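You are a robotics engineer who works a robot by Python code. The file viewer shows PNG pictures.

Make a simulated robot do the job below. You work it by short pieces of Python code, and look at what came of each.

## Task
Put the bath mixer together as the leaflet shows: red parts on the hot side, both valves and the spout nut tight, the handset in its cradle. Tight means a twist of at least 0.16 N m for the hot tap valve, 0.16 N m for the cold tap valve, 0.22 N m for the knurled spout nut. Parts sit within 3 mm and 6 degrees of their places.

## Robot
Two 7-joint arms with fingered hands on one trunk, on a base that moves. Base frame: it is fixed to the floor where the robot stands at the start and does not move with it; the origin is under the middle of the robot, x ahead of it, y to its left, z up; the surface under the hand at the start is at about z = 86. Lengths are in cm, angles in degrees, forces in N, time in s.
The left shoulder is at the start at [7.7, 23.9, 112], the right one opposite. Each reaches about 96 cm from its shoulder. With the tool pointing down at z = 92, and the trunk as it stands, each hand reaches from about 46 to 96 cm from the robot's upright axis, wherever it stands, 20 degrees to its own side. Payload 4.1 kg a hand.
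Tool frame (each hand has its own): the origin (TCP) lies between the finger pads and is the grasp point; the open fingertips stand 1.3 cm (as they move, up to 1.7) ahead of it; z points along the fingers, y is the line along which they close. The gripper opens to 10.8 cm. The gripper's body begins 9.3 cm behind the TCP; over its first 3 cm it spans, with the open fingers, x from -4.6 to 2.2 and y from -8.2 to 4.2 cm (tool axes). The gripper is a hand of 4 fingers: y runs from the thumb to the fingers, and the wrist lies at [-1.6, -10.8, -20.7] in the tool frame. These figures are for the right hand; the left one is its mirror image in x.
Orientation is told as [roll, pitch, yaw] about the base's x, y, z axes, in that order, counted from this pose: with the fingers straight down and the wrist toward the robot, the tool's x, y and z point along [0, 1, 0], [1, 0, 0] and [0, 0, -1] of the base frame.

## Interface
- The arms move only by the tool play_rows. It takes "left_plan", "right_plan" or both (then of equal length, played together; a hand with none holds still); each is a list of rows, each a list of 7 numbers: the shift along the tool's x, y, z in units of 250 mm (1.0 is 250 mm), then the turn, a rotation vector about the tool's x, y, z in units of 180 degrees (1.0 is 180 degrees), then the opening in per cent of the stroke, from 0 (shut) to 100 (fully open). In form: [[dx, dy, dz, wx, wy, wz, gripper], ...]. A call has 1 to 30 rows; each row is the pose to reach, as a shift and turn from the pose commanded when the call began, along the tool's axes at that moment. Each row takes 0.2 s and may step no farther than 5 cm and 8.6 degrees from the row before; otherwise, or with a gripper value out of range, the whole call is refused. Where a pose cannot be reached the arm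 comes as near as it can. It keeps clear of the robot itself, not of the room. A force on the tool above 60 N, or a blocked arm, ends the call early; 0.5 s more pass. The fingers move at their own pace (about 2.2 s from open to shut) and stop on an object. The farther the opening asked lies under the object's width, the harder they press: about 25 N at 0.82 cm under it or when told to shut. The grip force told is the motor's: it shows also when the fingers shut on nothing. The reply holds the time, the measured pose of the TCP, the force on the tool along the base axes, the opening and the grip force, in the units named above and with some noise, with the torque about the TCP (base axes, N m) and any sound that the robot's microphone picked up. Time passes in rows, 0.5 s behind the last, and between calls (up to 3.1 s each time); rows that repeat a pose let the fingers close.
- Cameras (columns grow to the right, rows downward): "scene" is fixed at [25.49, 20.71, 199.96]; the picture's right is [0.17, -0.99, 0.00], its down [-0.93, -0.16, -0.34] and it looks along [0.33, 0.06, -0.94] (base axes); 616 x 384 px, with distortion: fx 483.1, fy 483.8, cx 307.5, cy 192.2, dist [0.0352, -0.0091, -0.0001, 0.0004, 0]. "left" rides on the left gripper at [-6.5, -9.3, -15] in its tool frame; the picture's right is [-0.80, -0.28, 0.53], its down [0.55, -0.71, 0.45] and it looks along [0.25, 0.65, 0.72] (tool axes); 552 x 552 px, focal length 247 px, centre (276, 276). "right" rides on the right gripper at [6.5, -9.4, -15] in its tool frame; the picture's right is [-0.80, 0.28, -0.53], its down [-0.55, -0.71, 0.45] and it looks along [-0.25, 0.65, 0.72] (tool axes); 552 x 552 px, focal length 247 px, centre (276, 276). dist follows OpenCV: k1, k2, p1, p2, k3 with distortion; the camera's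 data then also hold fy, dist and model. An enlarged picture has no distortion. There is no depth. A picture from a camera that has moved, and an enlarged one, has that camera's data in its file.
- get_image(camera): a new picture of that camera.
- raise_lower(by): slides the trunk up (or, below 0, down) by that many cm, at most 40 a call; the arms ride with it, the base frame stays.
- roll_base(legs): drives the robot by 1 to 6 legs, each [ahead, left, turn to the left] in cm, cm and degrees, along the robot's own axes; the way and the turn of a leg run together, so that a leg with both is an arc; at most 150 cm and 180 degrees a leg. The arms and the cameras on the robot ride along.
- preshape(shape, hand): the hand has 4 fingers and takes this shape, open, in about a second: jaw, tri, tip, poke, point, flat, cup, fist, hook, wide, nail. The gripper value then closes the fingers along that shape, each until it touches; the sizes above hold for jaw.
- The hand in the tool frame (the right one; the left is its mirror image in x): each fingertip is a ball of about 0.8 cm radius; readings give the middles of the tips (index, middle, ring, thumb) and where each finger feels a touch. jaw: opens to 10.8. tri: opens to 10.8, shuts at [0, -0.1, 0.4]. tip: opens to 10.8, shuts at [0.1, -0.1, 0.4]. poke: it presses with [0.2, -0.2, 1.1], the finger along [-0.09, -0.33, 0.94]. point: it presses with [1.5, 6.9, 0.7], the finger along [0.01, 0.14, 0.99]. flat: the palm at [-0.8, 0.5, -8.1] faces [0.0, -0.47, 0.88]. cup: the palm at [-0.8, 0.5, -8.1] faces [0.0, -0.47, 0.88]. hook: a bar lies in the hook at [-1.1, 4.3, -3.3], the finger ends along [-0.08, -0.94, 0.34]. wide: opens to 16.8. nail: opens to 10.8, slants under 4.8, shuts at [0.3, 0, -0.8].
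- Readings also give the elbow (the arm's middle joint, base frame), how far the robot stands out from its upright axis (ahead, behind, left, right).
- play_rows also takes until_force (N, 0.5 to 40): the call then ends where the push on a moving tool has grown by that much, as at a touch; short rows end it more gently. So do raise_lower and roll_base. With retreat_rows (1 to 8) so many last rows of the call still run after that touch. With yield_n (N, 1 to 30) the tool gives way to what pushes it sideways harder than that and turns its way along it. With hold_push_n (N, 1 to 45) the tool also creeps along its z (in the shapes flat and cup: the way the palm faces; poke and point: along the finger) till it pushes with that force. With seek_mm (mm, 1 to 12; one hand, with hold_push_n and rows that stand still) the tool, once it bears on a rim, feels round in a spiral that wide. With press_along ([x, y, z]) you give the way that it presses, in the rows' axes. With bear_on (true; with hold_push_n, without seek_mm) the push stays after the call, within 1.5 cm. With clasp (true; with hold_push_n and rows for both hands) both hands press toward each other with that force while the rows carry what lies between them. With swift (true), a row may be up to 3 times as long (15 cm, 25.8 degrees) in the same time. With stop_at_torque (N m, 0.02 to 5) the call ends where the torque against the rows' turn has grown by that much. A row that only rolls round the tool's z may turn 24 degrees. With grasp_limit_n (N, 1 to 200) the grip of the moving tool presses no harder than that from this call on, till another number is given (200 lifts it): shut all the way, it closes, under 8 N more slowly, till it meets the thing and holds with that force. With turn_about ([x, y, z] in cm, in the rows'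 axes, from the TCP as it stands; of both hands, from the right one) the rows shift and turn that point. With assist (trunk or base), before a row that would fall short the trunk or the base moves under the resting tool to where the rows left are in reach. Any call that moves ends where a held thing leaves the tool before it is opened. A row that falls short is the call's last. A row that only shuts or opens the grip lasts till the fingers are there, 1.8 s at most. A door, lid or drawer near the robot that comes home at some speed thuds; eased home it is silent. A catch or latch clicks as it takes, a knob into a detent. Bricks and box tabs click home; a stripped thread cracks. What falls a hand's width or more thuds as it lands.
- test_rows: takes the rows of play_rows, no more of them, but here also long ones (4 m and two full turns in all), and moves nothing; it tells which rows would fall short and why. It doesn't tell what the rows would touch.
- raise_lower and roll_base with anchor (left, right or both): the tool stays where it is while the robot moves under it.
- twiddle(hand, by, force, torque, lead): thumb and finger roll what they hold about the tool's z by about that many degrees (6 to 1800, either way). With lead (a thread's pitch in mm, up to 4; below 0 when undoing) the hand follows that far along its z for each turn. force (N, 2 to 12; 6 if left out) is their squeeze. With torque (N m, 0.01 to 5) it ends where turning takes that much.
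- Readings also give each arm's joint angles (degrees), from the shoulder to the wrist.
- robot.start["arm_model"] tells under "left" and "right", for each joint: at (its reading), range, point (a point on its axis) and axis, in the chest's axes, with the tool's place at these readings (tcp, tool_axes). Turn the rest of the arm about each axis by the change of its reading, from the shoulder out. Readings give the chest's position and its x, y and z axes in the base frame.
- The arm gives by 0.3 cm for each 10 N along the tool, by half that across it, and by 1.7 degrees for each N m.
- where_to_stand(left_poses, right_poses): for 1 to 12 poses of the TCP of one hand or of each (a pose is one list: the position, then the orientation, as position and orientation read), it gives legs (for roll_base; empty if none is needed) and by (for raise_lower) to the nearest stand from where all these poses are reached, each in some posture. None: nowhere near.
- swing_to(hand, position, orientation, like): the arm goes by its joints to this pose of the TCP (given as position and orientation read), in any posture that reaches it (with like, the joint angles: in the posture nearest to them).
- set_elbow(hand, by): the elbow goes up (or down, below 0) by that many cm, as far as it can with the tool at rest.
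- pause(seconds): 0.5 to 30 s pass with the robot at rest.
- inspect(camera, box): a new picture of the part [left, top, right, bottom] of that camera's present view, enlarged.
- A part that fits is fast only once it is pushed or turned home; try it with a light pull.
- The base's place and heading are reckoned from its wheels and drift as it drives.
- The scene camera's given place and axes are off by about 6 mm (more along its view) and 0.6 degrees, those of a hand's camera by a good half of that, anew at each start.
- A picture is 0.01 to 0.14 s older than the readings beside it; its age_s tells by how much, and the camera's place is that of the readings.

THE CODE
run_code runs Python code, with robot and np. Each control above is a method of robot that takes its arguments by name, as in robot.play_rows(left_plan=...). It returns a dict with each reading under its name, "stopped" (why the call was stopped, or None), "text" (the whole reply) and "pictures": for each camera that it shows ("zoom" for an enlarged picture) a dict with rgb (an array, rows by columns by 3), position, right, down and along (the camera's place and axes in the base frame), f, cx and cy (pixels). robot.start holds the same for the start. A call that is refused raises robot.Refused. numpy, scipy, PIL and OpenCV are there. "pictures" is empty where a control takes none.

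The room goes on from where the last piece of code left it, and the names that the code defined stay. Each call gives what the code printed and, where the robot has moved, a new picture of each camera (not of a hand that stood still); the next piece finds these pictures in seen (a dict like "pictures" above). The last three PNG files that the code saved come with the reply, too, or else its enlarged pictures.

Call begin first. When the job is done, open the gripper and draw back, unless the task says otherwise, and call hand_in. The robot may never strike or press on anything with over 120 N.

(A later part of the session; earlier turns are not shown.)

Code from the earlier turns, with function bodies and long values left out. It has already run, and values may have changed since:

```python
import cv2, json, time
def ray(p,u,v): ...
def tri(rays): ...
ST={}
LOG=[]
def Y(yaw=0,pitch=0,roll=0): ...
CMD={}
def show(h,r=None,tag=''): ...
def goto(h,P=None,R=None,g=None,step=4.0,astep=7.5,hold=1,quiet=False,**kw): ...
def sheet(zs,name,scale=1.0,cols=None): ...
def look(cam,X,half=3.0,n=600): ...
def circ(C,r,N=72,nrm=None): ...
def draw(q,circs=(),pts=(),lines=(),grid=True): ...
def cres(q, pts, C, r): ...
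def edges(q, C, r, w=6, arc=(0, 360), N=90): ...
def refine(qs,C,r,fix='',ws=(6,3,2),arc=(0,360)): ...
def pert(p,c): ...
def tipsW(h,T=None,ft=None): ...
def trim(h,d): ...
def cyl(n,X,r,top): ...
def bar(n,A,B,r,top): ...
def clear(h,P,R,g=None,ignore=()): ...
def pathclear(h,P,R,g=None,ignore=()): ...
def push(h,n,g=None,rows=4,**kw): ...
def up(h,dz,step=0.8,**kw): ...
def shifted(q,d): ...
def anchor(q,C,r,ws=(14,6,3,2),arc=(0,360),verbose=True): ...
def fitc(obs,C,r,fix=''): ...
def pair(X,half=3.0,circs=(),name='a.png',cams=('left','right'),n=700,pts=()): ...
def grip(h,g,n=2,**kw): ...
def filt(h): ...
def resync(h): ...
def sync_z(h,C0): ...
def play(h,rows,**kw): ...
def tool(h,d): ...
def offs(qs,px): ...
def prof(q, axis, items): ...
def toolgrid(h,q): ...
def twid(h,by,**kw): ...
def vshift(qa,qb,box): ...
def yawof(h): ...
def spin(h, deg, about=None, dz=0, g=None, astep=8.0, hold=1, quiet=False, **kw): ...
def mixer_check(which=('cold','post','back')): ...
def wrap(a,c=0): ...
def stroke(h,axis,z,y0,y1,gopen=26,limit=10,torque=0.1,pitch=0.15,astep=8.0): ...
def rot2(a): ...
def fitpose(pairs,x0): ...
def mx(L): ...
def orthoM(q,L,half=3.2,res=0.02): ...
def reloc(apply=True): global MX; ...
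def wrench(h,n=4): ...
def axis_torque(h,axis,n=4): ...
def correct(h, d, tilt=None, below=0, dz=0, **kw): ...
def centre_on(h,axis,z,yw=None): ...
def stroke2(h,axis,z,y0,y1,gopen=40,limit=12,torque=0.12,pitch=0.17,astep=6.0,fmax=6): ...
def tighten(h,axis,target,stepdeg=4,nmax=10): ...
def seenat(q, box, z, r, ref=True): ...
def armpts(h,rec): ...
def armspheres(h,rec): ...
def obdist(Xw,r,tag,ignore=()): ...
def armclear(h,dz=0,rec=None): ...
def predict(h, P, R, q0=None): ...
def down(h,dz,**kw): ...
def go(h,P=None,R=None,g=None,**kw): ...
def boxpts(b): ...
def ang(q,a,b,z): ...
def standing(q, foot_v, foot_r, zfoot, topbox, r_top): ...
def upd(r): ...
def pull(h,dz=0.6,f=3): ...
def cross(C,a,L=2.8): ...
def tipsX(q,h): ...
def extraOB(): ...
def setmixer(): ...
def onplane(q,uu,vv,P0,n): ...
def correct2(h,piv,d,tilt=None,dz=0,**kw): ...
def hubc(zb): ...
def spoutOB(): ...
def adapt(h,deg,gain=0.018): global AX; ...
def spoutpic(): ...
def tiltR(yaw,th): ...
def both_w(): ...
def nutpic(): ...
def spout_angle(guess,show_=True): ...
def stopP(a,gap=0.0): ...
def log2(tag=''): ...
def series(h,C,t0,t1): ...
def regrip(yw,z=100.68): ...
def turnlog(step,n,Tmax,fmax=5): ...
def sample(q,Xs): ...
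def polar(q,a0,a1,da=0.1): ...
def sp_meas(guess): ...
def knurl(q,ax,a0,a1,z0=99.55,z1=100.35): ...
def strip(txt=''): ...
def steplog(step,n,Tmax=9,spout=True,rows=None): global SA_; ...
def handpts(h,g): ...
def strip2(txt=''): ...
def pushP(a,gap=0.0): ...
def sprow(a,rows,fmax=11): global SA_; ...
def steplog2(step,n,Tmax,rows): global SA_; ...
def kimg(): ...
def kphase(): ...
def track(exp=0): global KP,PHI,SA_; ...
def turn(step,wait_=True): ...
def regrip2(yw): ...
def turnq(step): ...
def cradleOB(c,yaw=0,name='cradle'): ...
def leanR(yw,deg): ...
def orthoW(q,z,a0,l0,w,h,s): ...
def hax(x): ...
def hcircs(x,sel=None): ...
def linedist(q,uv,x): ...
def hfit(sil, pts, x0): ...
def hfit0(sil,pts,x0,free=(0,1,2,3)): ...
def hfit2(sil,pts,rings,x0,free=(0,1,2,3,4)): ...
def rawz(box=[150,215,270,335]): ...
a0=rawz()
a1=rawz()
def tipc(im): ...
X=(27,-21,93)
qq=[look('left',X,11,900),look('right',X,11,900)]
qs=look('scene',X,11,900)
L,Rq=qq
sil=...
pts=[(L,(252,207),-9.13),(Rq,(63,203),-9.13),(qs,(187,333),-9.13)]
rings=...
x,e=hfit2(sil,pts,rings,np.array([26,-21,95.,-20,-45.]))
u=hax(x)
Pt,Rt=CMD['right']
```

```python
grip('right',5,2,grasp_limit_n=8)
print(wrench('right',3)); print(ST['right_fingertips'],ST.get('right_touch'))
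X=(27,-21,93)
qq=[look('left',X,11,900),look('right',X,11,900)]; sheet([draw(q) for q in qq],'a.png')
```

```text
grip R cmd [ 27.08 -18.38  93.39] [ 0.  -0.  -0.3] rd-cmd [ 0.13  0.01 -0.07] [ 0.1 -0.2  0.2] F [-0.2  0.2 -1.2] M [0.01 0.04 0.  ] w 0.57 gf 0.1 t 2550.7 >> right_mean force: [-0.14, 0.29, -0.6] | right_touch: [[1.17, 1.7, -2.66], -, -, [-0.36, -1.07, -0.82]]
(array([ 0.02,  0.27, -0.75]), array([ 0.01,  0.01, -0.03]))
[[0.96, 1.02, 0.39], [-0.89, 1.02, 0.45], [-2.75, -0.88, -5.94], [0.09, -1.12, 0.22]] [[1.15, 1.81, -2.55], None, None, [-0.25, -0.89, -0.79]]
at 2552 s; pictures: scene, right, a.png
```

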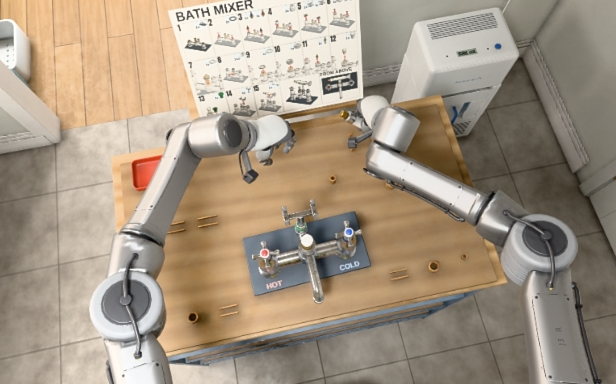

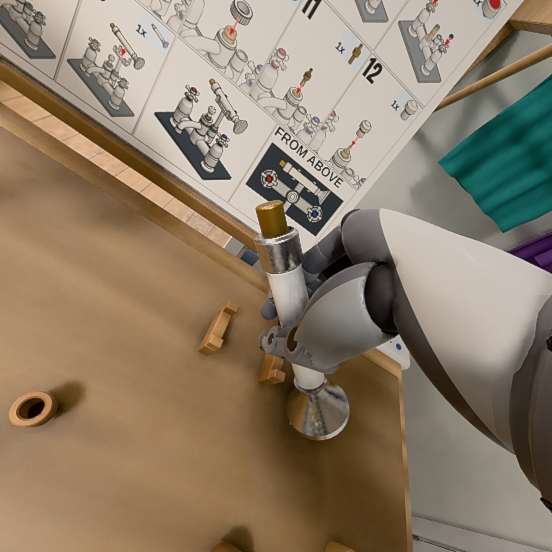

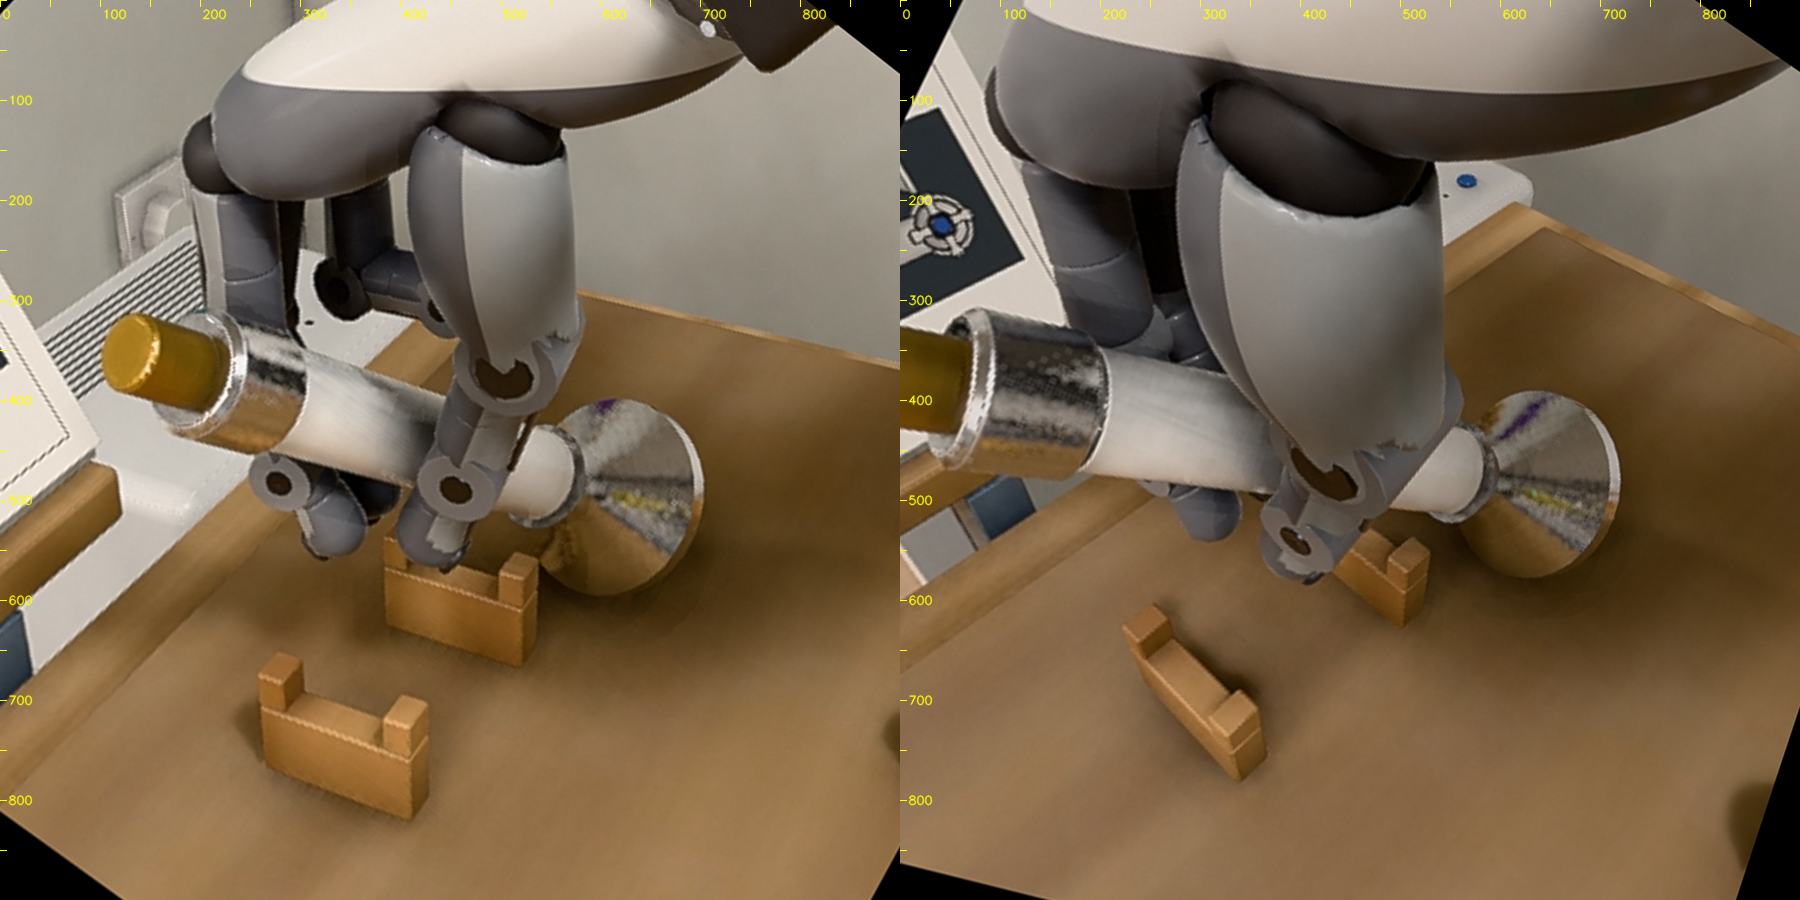

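```python
L,Rq=qq
sil=[(L,(315,349),1.14),(L,(430,393),1.14),(L,(295,450),1.14),(L,(400,484),1.14),(Rq,(220,348),1.14),(Rq,(310,370),1.14),(Rq,(200,474),1.14),(Rq,(360,493),1.14)]
pts=[(L,(130,353),-9.13)]
rings=[(L,(620,398),8.3,2.7),(L,(705,490),8.65,2.7),(L,(605,595),8.3,2.7),(Rq,(637,391),8.3,2.7),(Rq,(721,485),8.65,2.7),(Rq,(628,577),8.3,2.7),(Rq,(72,309),-7.35,1.3),(Rq,(52,469),-7.35,1.3)]
x,e=hfit2(sil,pts,rings,np.array([26.7,-20,94.,-14,-35.])); print(x,e)
u=hax(x); Cc=circ(x[:3]+8.65*u,2.7,360,u); print('tip',x[:3]-9.13*u,'head',x[:3]+8.65*u, 'lowest',Cc[np.argmin(Cc[:,2])])
for nm,(a_,b_) in {'rest1 far':((281,666),(247,621)),'rest1 near':((406,709),(334,709)),'rest2 near':((518,564),(510,552)),'rest1 near inner top L':((385,712),(311,708)),'rest1 far inner top L':((289,677),(247,638)),'rest1 floor L near':((384,745),(312,732)),'rest1 foot':((412,821),(341,782))}.items():
    print(nm,*tri([ray(L,*a_),ray(Rq,*b_)]))
sheet([draw(q,hcircs(x,(0,4,5,7,11))) for q in qq],'a.png')
```

```text
[ 27.01 -19.65  94.17 -20.89 -35.44] [ 0.01 -0.11 -0.08  0.07  0.1   0.07  0.02  0.01  0.05  0.06 -0.02 -0.05 -0.01  0.09  0.08  0.08 -0.04  0.1   0.07]
tip [ 29.66 -12.7   99.46] head [ 24.5  -26.23  89.15] lowest [ 25.05 -24.77  86.95]
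rest1 far [ 28.53 -15.37  89.79] [0.020423097975799085, 0.020423097975808716]
rest1 near [ 25.22 -15.42  89.8 ] [0.013909139916194331, 0.013909139916212173]
rest2 near [ 25.37 -21.67  89.59] [0.008980979546286124, 0.008980979546289894]
rest1 near inner top L [ 25.57 -15.05  89.88] [0.028527086649949778, 0.028527086649945136]
rest1 far inner top L [ 28.12 -15.08  89.84] [0.015000629146211787, 0.015000629146203327]
rest1 floor L near [ 25.47 -14.85  89.05] [0.001964135597489877, 0.0019641355974912254]
rest1 foot [ 24.83 -14.93  86.85] [0.010886039316911757, 0.010886039316913973]
at 2552 s; pictures: a.png
```

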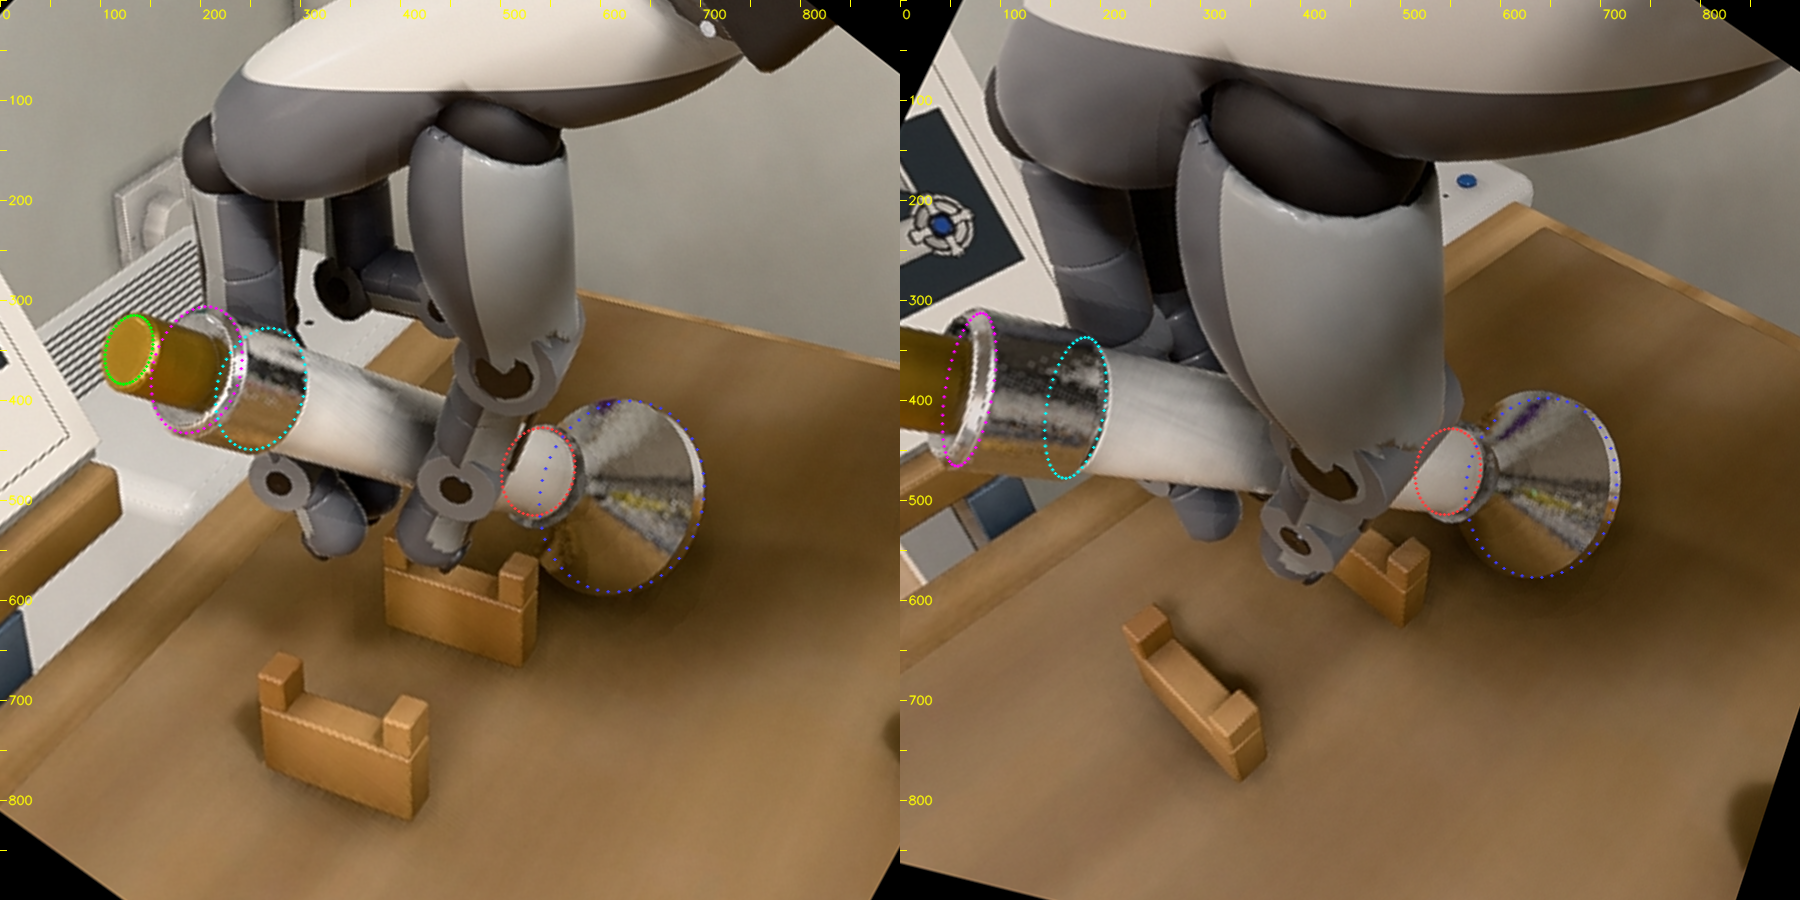

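```python
down('right',1.4,step=0.08,until=2.5)
print(wrench('right',3)); print(ST.get('right_touch'))
X=(27,-20,91.5)
qq=[look('left',X,11,900),look('right',X,11,900)]; sheet([draw(q) for q in qq],'a.png')
```

```text
down R cmd [ 27.08 -18.38  91.99] [ 0.  -0.  -0.3] rd-cmd [ 0.16  0.04 -0.16] [-0.1 -0.2  0.2] F [-0.4 -0.2 -0.9] M [ 0.01  0.04 -0.04] w 0.44 gf 0.1 t 2556.9 >> right_mean force: [-0.17, 0.29, -0.47] | right_touch: [[1.18, 1.57, -2.17], -, -, [-0.22, -1.01, -1.22]]
(array([ 0.19,  0.16, -0.77]), array([-0.02, -0.01, -0.01]))
[[1.18, 1.68, -2.17], None, None, [-0.21, -0.94, -1.11]]
at 2558 s; pictures: scene, right, a.png
```

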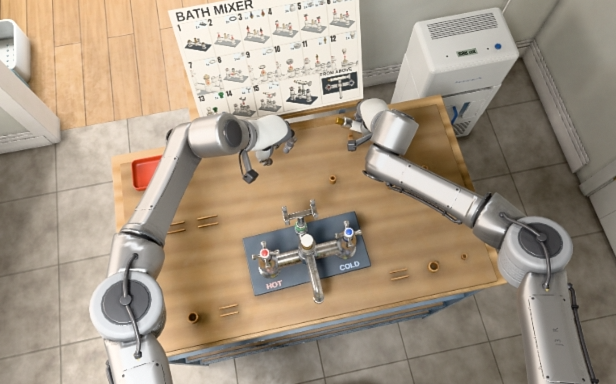

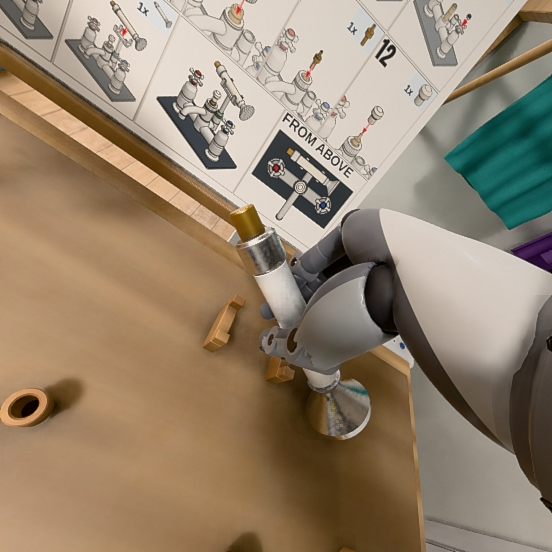

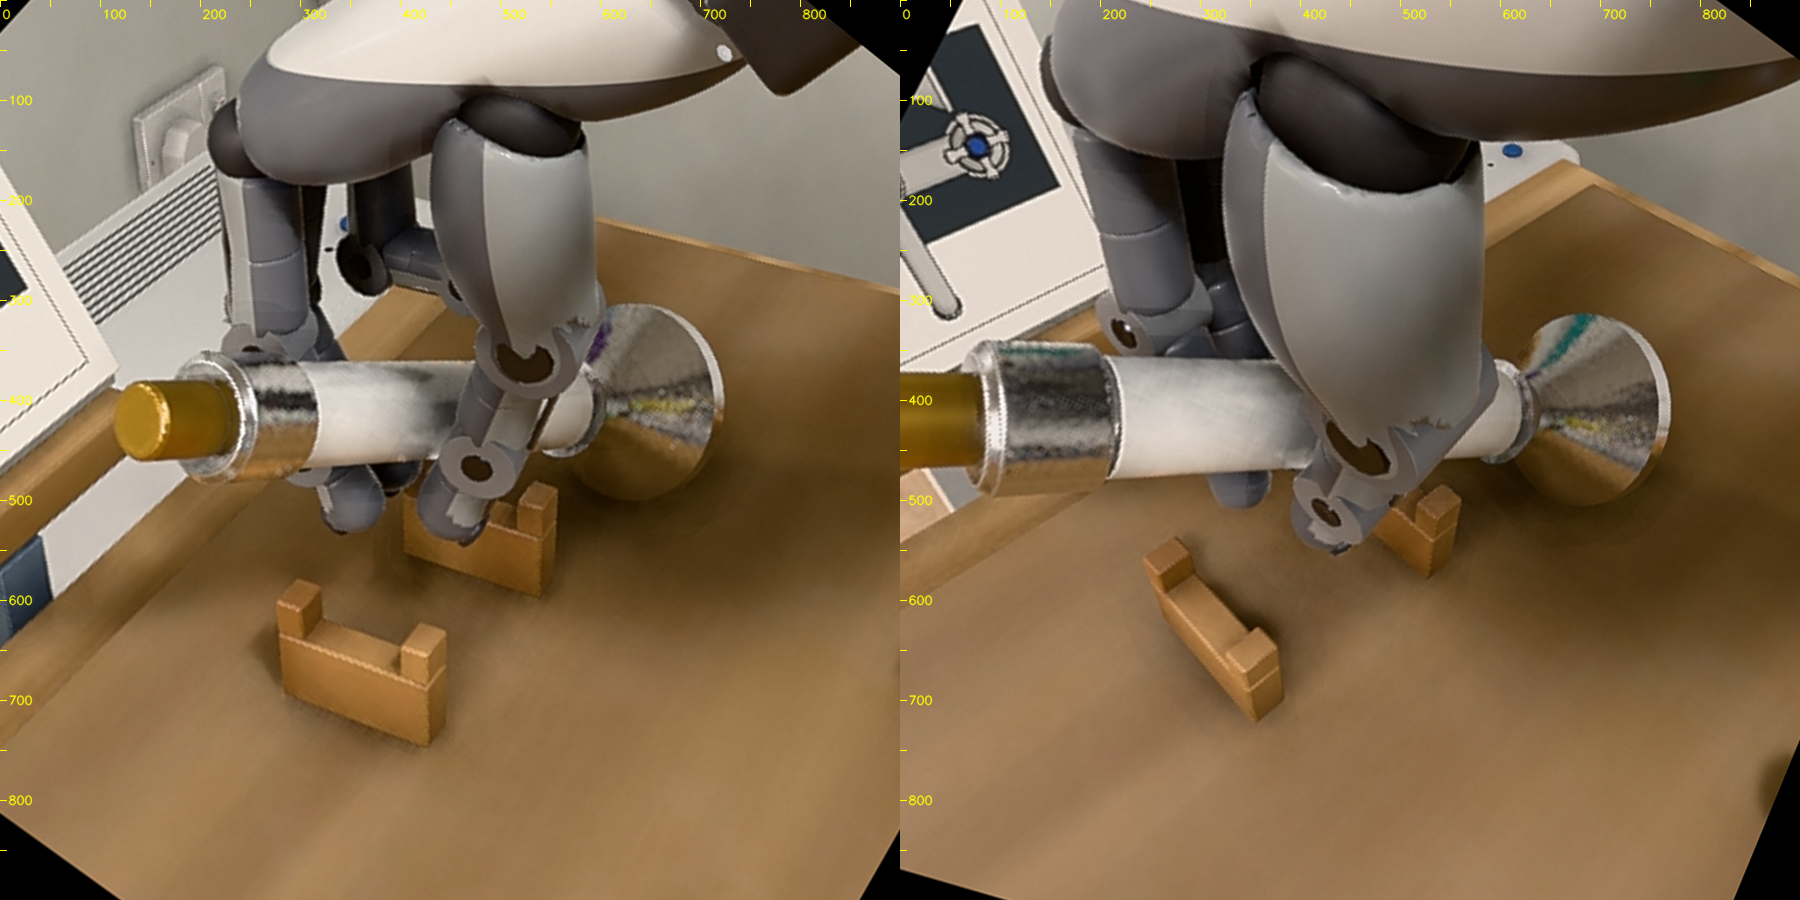

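```python
L,Rq=qq
sil=[(L,(325,363),1.14),(L,(460,361),1.14),(L,(325,466),1.14),(L,(435,461),1.14),(Rq,(230,355),1.14),(Rq,(370,358),1.14),(Rq,(225,478),1.14),(Rq,(400,470),1.14)]
pts=[(L,(139,421),-9.13)]
rings=[(L,(640,303),8.3,2.7),(L,(724,395),8.65,2.7),(L,(632,501),8.3,2.7),(Rq,(688,313),8.3,2.7),(Rq,(771,410),8.65,2.7),(Rq,(685,506),8.3,2.7),(Rq,(88,341),-7.35,1.3),(Rq,(90,498),-7.35,1.3)]
x,e=hfit2(sil,pts,rings,np.array([26.7,-20,93.,-18,-28.])); print(x,e)
u=hax(x); Cc=circ(x[:3]+8.65*u,2.7,360,u); print('tip',x[:3]-9.13*u,'head',x[:3]+8.65*u, 'lowest',Cc[np.argmin(Cc[:,2])])
```

```text
[ 27.08 -19.6   92.96 -16.54 -24.61] [-0.04 -0.03  0.03  0.11  0.09  0.13  0.02  0.05  0.    0.01 -0.01 -0.04 -0.04  0.1   0.14  0.12 -0.03  0.09  0.09]
tip [ 29.44 -11.64  96.76] head [ 24.84 -27.14  89.36] lowest [ 25.14 -26.05  86.9 ]
at 2558 s; pictures: none, as the robot has not moved
```

```python
H=np.array([25.14,-26.05,0])
Rz=rot2(42); Pn=H+Rz@(CMD['right'][0]-H); print(Pn)
rec,e=predict('right',Pn,Y(42)); print(armclear('right',rec=rec),e)
spin('right',42,about=H,astep=1.6)
print(wrench('right',2)); print(ST.get('right_touch'))
X=(22.5,-20,91.5)
qq=[look('left',X,11,900),look('right',X,11,900)]; sheet([draw(q) for q in qq],'a.png')
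```

```text
[ 21.46 -19.05  91.99]
[(13.9, 'cold', 'disc'), (17.05, 'cradleM', 'disc')] 7.165472174250185e-13
spin R cmd [ 21.47 -19.06  91.97] [ 0.  -0.1 41.6] rd-cmd [ 0.1  -0.04 -0.2 ] [ 0.2 -0.1 -0.2] F [-0.6 -0.1  0.4] M [0.02 0.   0.  ] w 0.56 gf 0.1 t 2564.5 >> right_touch: [[1.21, 1.4, -1.89], -, -, [-0.17, -0.9, -1.01]]
(array([-0.57,  0.06, -0.72]), array([0.  , 0.  , 0.01]))
[[1.14, 1.37, -1.85], None, None, [-0.29, -0.88, -0.91]]
at 2565 s; pictures: scene, right, a.png
```

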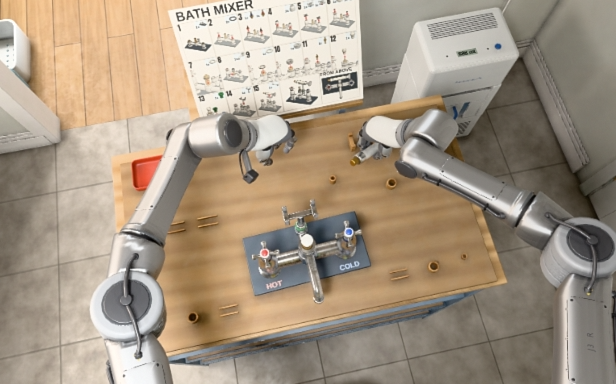

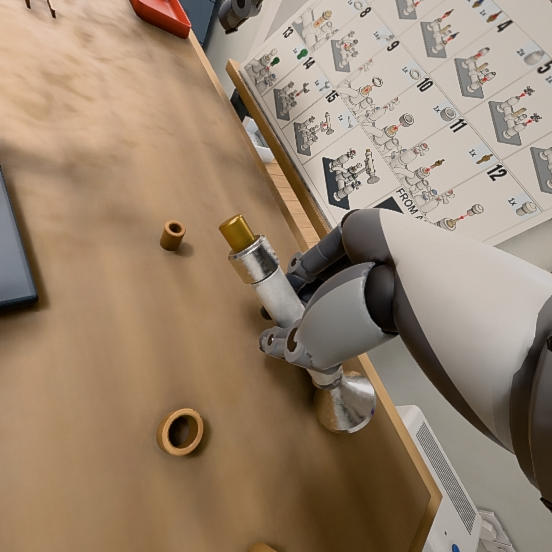

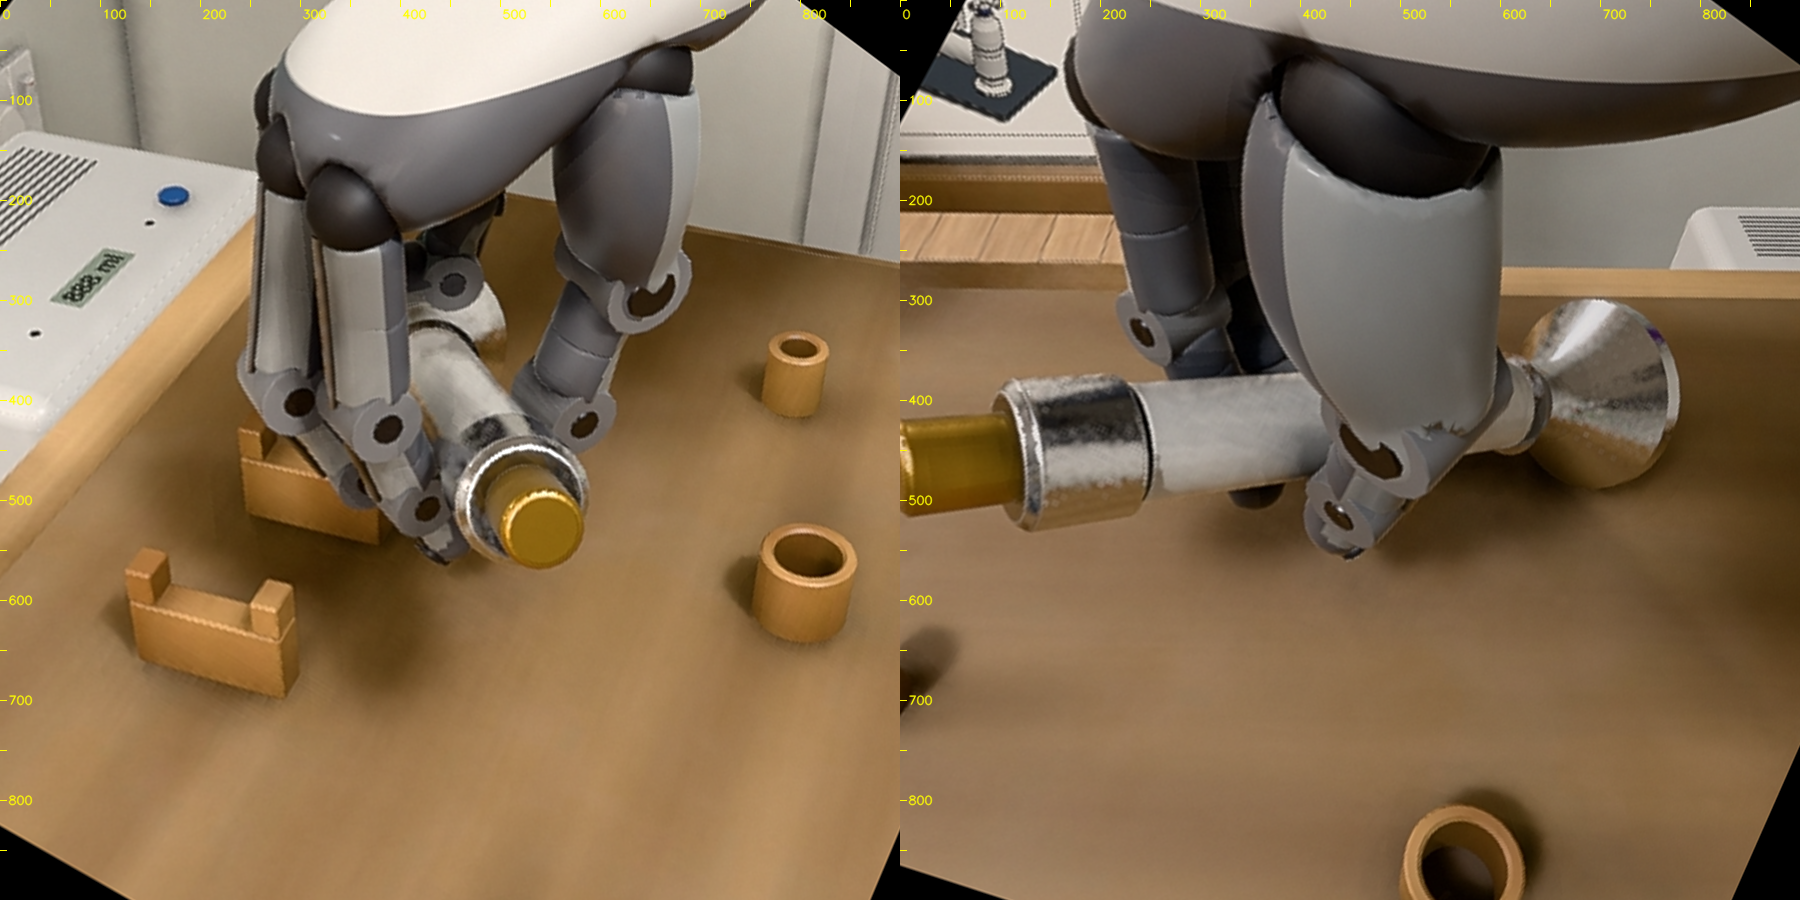

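```python
L,Rq=qq
sil=[(L,(475,340),1.14),(L,(515,405),1.14),(Rq,(255,380),1.14),(Rq,(390,372),1.14),(Rq,(265,495),1.14),(Rq,(400,480),1.14)]
pts=[(L,(542,529),-9.13)]
rings=[(L,(507,335),8.4,2.7),(Rq,(697,299),8.3,2.7),(Rq,(780,395),8.65,2.7),(Rq,(700,488),8.3,2.7),(Rq,(115,378),-7.35,1.3),(Rq,(132,531),-7.35,1.3),(L,(588,495),-7.35,1.3),(L,(455,505),-7.35,1.3)]
x,e=hfit2(sil,pts,rings,np.array([22.3,-20,92.7,27,-22.])); print(x,e)
u=hax(x); Cc=circ(x[:3]+8.65*u,2.7,360,u); print('tip',x[:3]-9.13*u,'head',x[:3]+8.65*u, 'lowest',Cc[np.argmin(Cc[:,2])])
sheet([draw(q,hcircs(x,(0,4,5,7,11))) for q in qq],'a.png')
```

```text
[ 22.25 -20.11  92.88  30.47 -21.56] [ 0.07 -0.13  0.05  0.04 -0.07  0.04  0.05  0.06 -0.05  0.   -0.01 -0.02  0.02  0.1   0.06  0.07 -0.  ]
tip [ 17.94 -12.79  96.23] head [ 26.33 -27.04  89.7 ] lowest [ 25.8  -26.2   87.19]
at 2565 s; pictures: a.png
```

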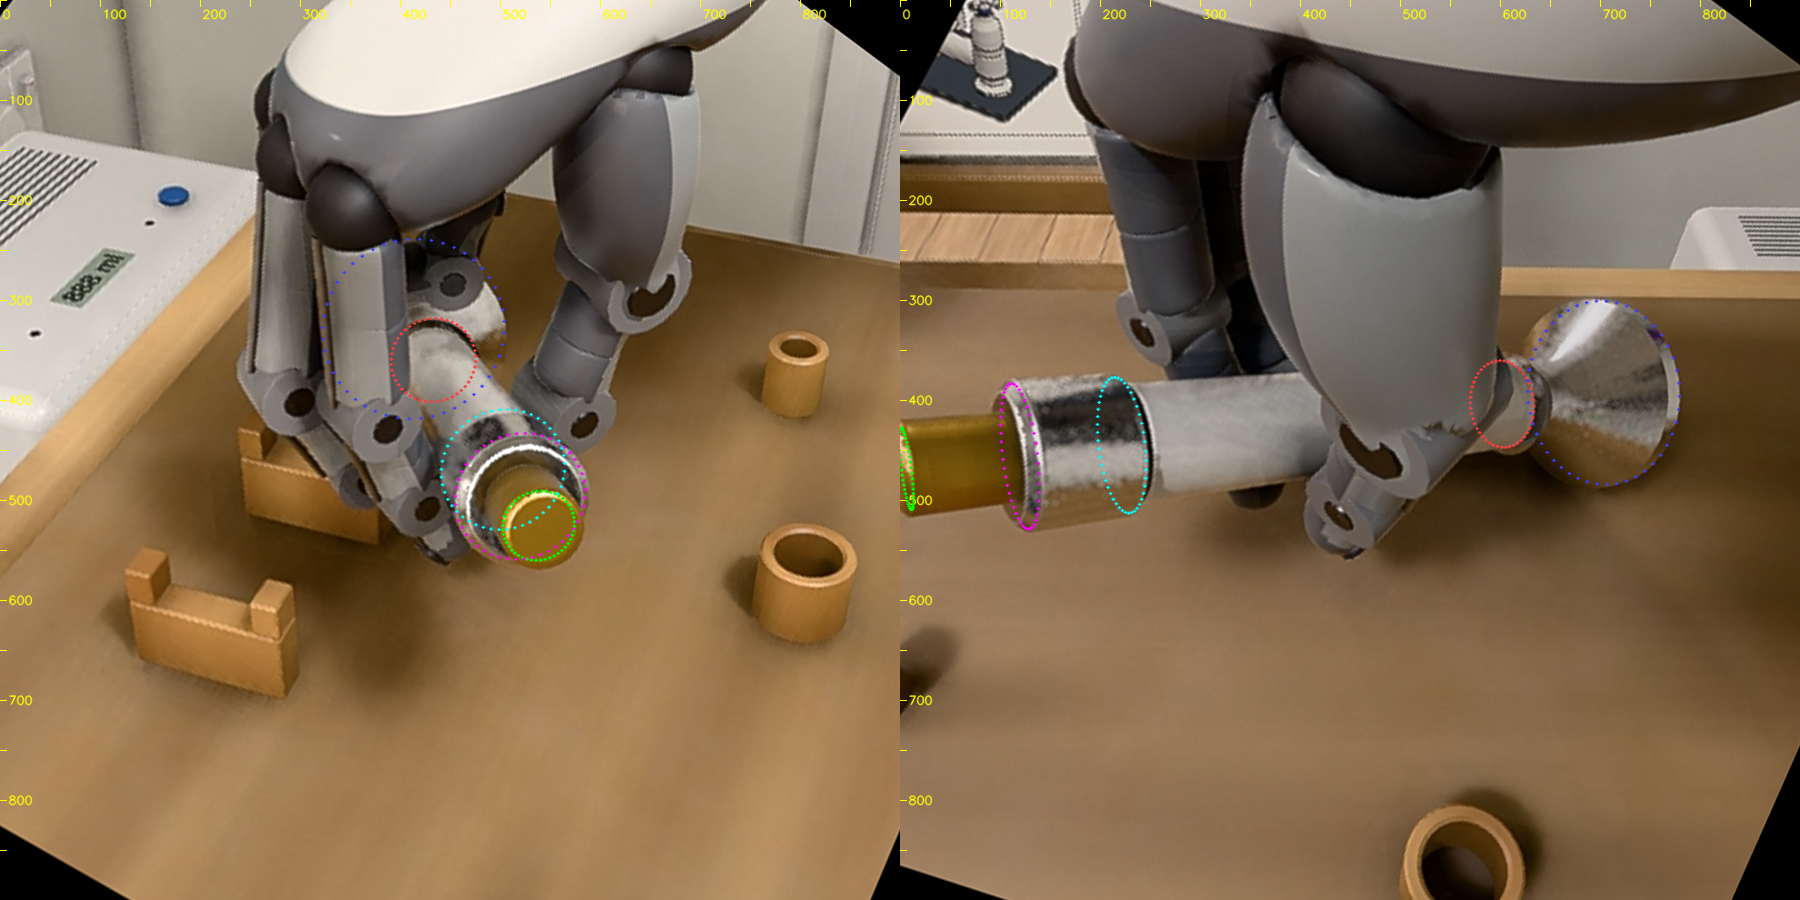

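```python
dv=np.r_[u[:2]/np.linalg.norm(u[:2]),0]
goto('right',CMD['right'][0]+dv*1.9,step=0.15,until_force=3)
H=np.array([25.8,-26.2,0])+dv*1.9; print(H)
spin('right',-31,about=H,astep=1.6)
print(wrench('right',2)); print(ST.get('right_touch'))
X=(26.8,-20.5,91.5)
qq=[look('left',X,11,900),look('right',X,11,900)]; sheet([draw(q) for q in qq],'a.png')
```

```text
R cmd [ 22.42 -20.7   91.96] [ 0.  -0.1 41.6] rd-cmd [-0.13 -0.03 -0.06] [ 0.1 -0.1 -0.2] F [ 0.6 -0.  -0.7] M [-0.02 -0.02 -0.04] w 0.41 gf 0.2 t 2569.5 >> right_touch: [[1.07, 1.26, -1.7], [-1.05, 0.66, -0.1], -, [-0.13, -0.82, -0.91]]
[ 26.76 -27.84   0.  ]
spin R cmd [ 26.72 -19.46  91.96] [ 0.  -0.1 10.6] rd-cmd [0.02 0.17 0.01] [ 0.3  0.1 -0.1] F [0.  0.  1.2] M [-0.    0.02  0.  ] w 0.42 gf 0.1 t 2573.9 >> right_touch: [-, [-1.05, 0.8, -0.24], -, [-0.04, -0.65, -0.98]]
(array([ 0.09, -0.01,  0.08]), array([-0.  ,  0.  ,  0.02]))
[None, [-1.08, 0.82, -0.17], None, [-0.14, -0.74, -0.91]]
at 2575 s; pictures: scene, right, a.png
```

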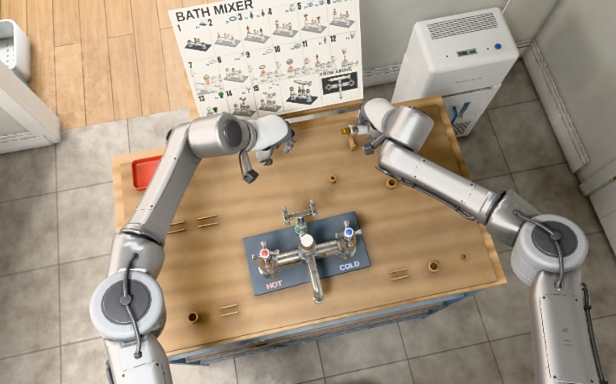

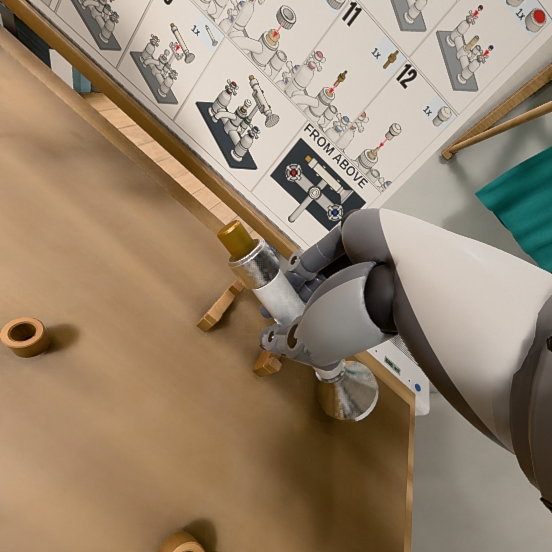

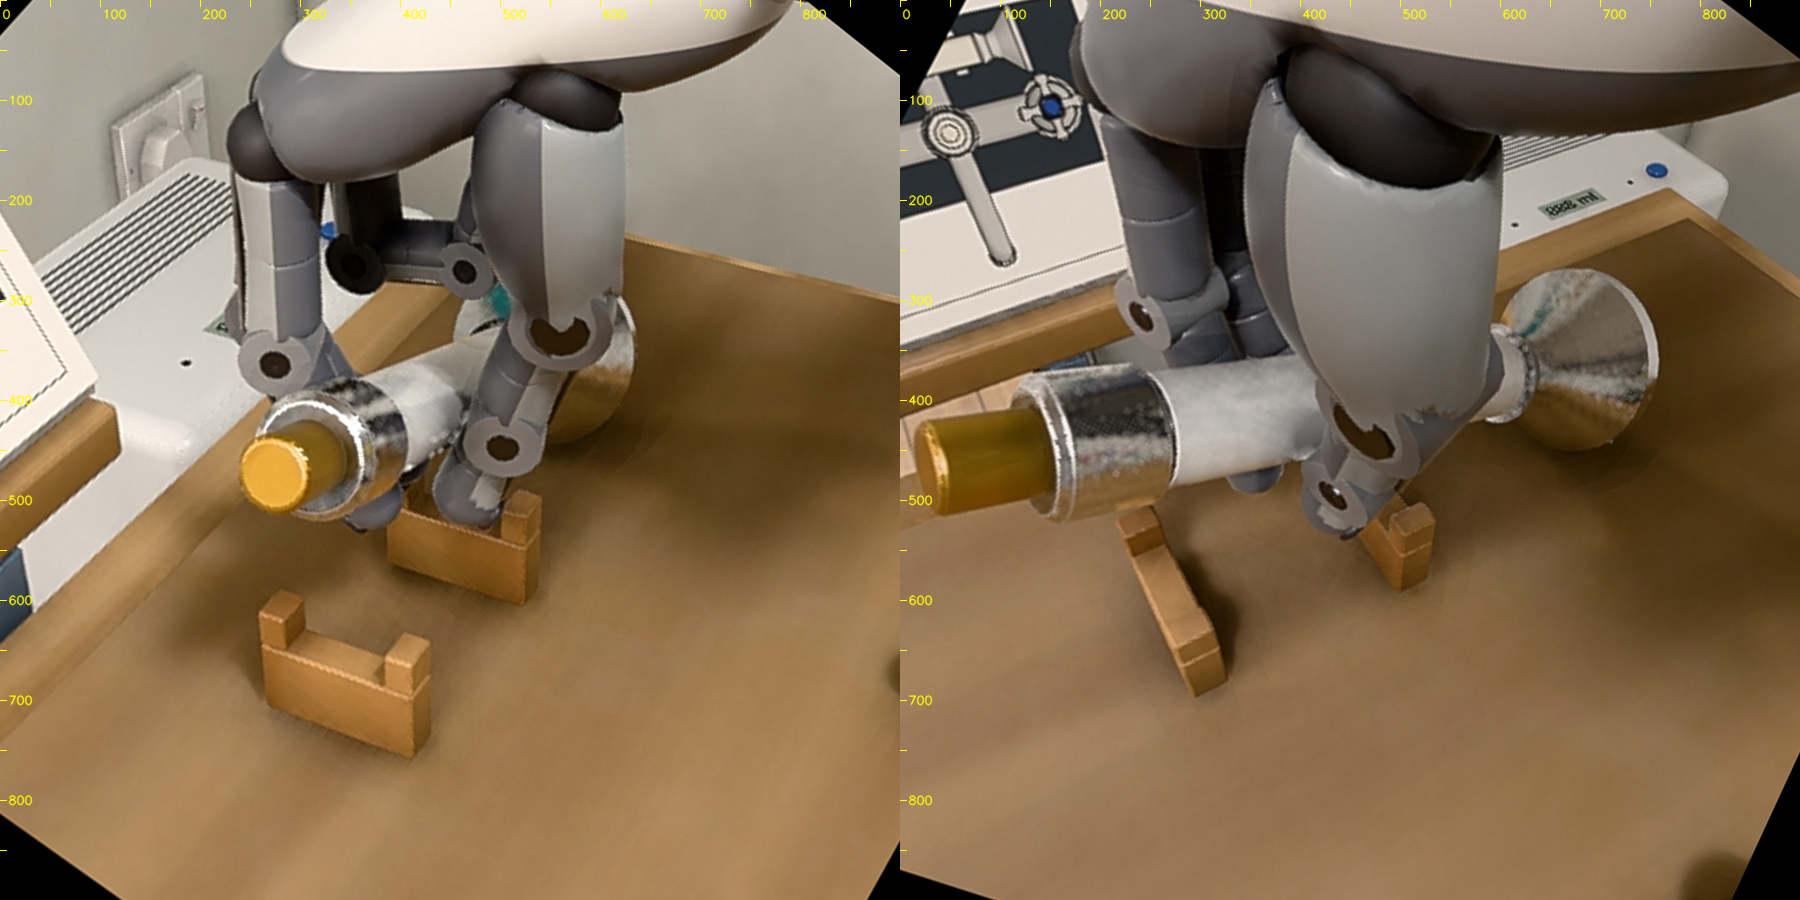

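```python
L,Rq=qq
sil=[(L,(375,374),1.14),(L,(470,336),1.14),(L,(415,466),1.14),(Rq,(270,367),1.14),(Rq,(385,357),1.14),(Rq,(285,484),1.14),(Rq,(400,461),1.14)]
pts=[(L,(273,478),-9.13),(Rq,(28,466),-9.13)]
rings=[(L,(637,350),8.5,2.7),(L,(453,335),8.3,2.7),(L,(555,443),8.3,2.7),(Rq,(680,268),8.3,2.7),(Rq,(759,362),8.65,2.7),(Rq,(675,451),8.3,2.7),(Rq,(138,369),-7.35,1.3),(Rq,(160,521),-7.35,1.3)]
x,e=hfit2(sil,pts,rings,np.array([27,-20.5,92.7,3,-21.])); print(x,e)
u=hax(x); Cc=circ(x[:3]+8.65*u,2.7,360,u); print('tip',x[:3]-9.13*u,'head',x[:3]+8.65*u, 'lowest',Cc[np.argmin(Cc[:,2])])
for nm,(a_,b_) in {'rest1 far':((281,604),(236,521)),'rest1 near':((407,646),(294,625)),'rest2 near':((520,503),(512,517))}.items():
    print(nm,*tri([ray(L,*a_),ray(Rq,*b_)]))
sheet([draw(q,hcircs(x,(0,4,5,7,11))) for q in qq],'a.png')
```

```text
[ 27.24 -20.87  92.74   5.14 -22.36] [-0.08 -0.06  0.06  0.07  0.01  0.    0.04  0.06  0.06 -0.02  0.07 -0.06  0.05 -0.02  0.1   0.1   0.13  0.12 -0.03  0.17  0.02]
tip [ 26.48 -12.46  96.21] head [ 27.96 -28.84  89.45] lowest [ 27.86 -27.82  86.95]
rest1 far [ 28.5  -15.29  89.87] [0.017266498650217066, 0.017266498650210363]
rest1 near [ 25.25 -15.51  89.72] [0.02787561192806035, 0.027875611928076912]
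rest2 near [ 25.35 -21.54  89.66] [0.01650028015075743, 0.016500280150756944]
at 2575 s; pictures: a.png
```

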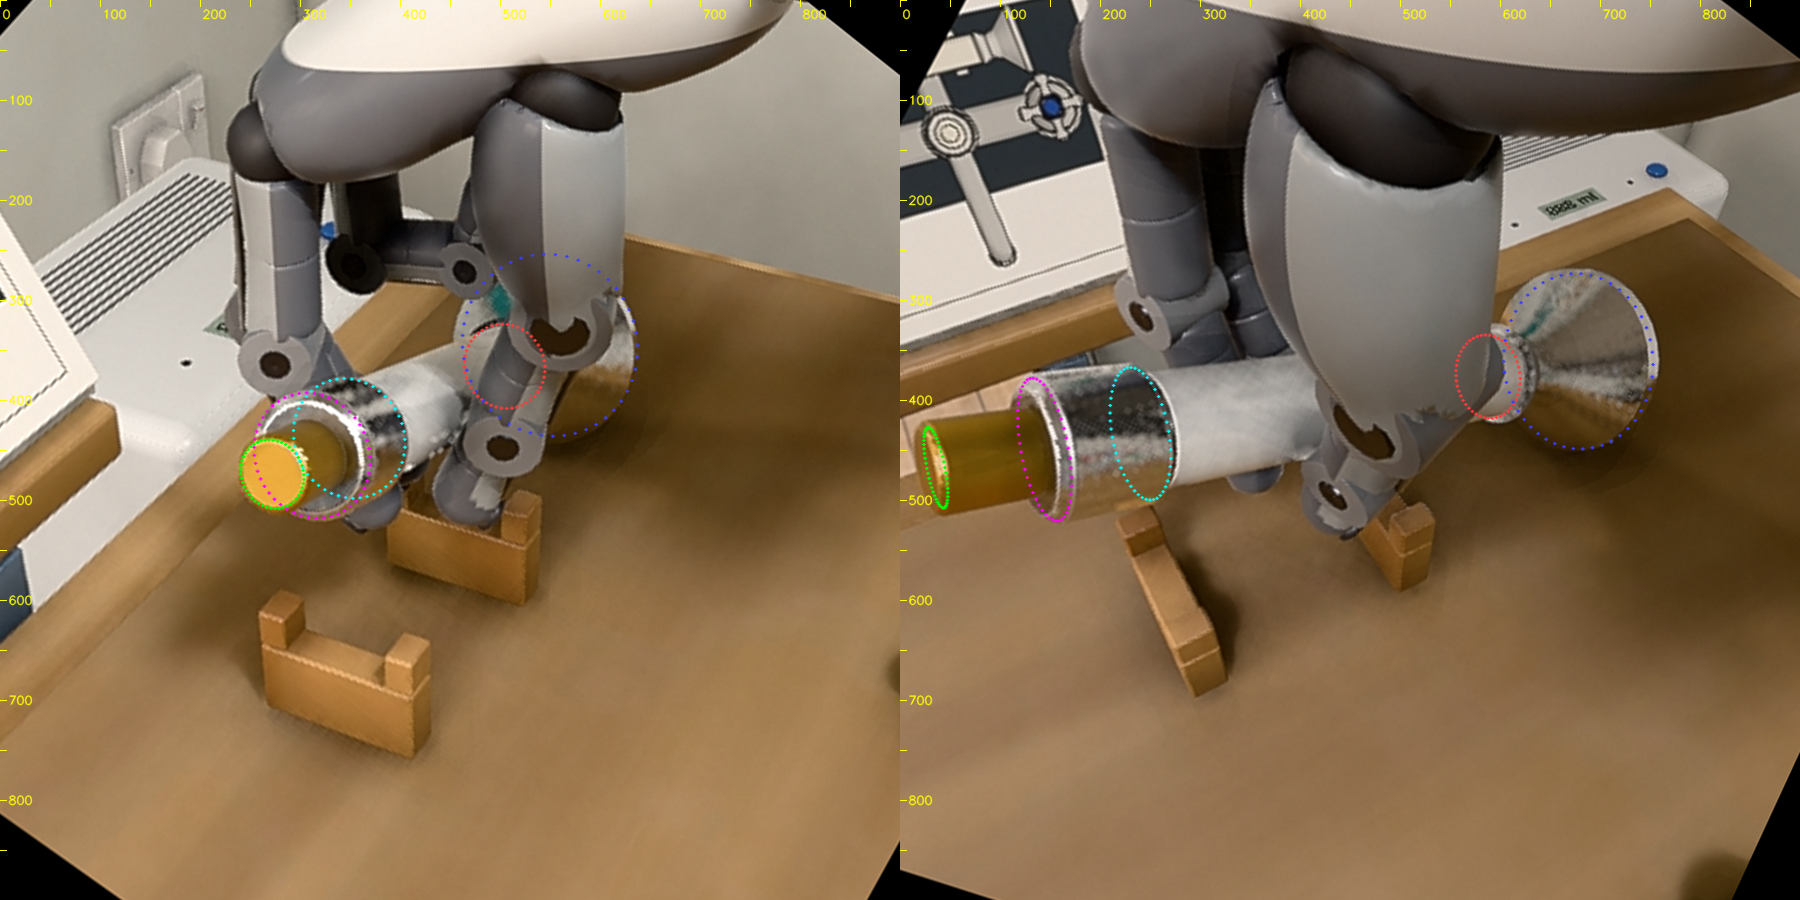

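```python
goto('right',(26.95,-18.15,91.96),Y(0),step=0.1,astep=0.8,until_force=3)
down('right',1.0,step=0.08,until=2.5)
print(wrench('right',2)); print(ST.get('right_touch'))
X=(26.8,-19.5,91)
qq=[look('left',X,11,900),look('right',X,11,900)]; sheet([draw(q) for q in qq],'a.png')
```

```text
R cmd [ 26.95 -18.15  91.96] [0. 0. 0.] rd-cmd [0.07 0.12 0.16] [ 0.2 -0.1  0.1] F [-0.2 -0.9  0. ] M [ 0.03 -0.02  0.01] w 0.44 gf 0.7 t 2578.2 >> right_touch: [-, [-1.07, 0.88, -0.21], -, [-0.06, -0.67, -1.14]]
down R cmd [ 26.95 -18.15  90.96] [0. 0. 0.] rd-cmd [-0.04  0.11  0.07] [0.2 0.  0.1] F [-0.2  0.2 -0.2] M [ 0.03 -0.02  0.01] w 0.44 gf 0.3 t 2581.3 >> right_mean force: [-0.32, 0.37, 0.08] | right_touch: [-, [-0.99, 0.91, -0.27], -, [-0.01, -0.66, -1.03]]
(array([-0.24,  0.34, -0.04]), array([-0.  ,  0.  , -0.01]))
[None, [-0.99, 0.89, -0.18], None, [-0.01, -0.69, -1.0]]
at 2582 s; pictures: scene, right, a.png
```

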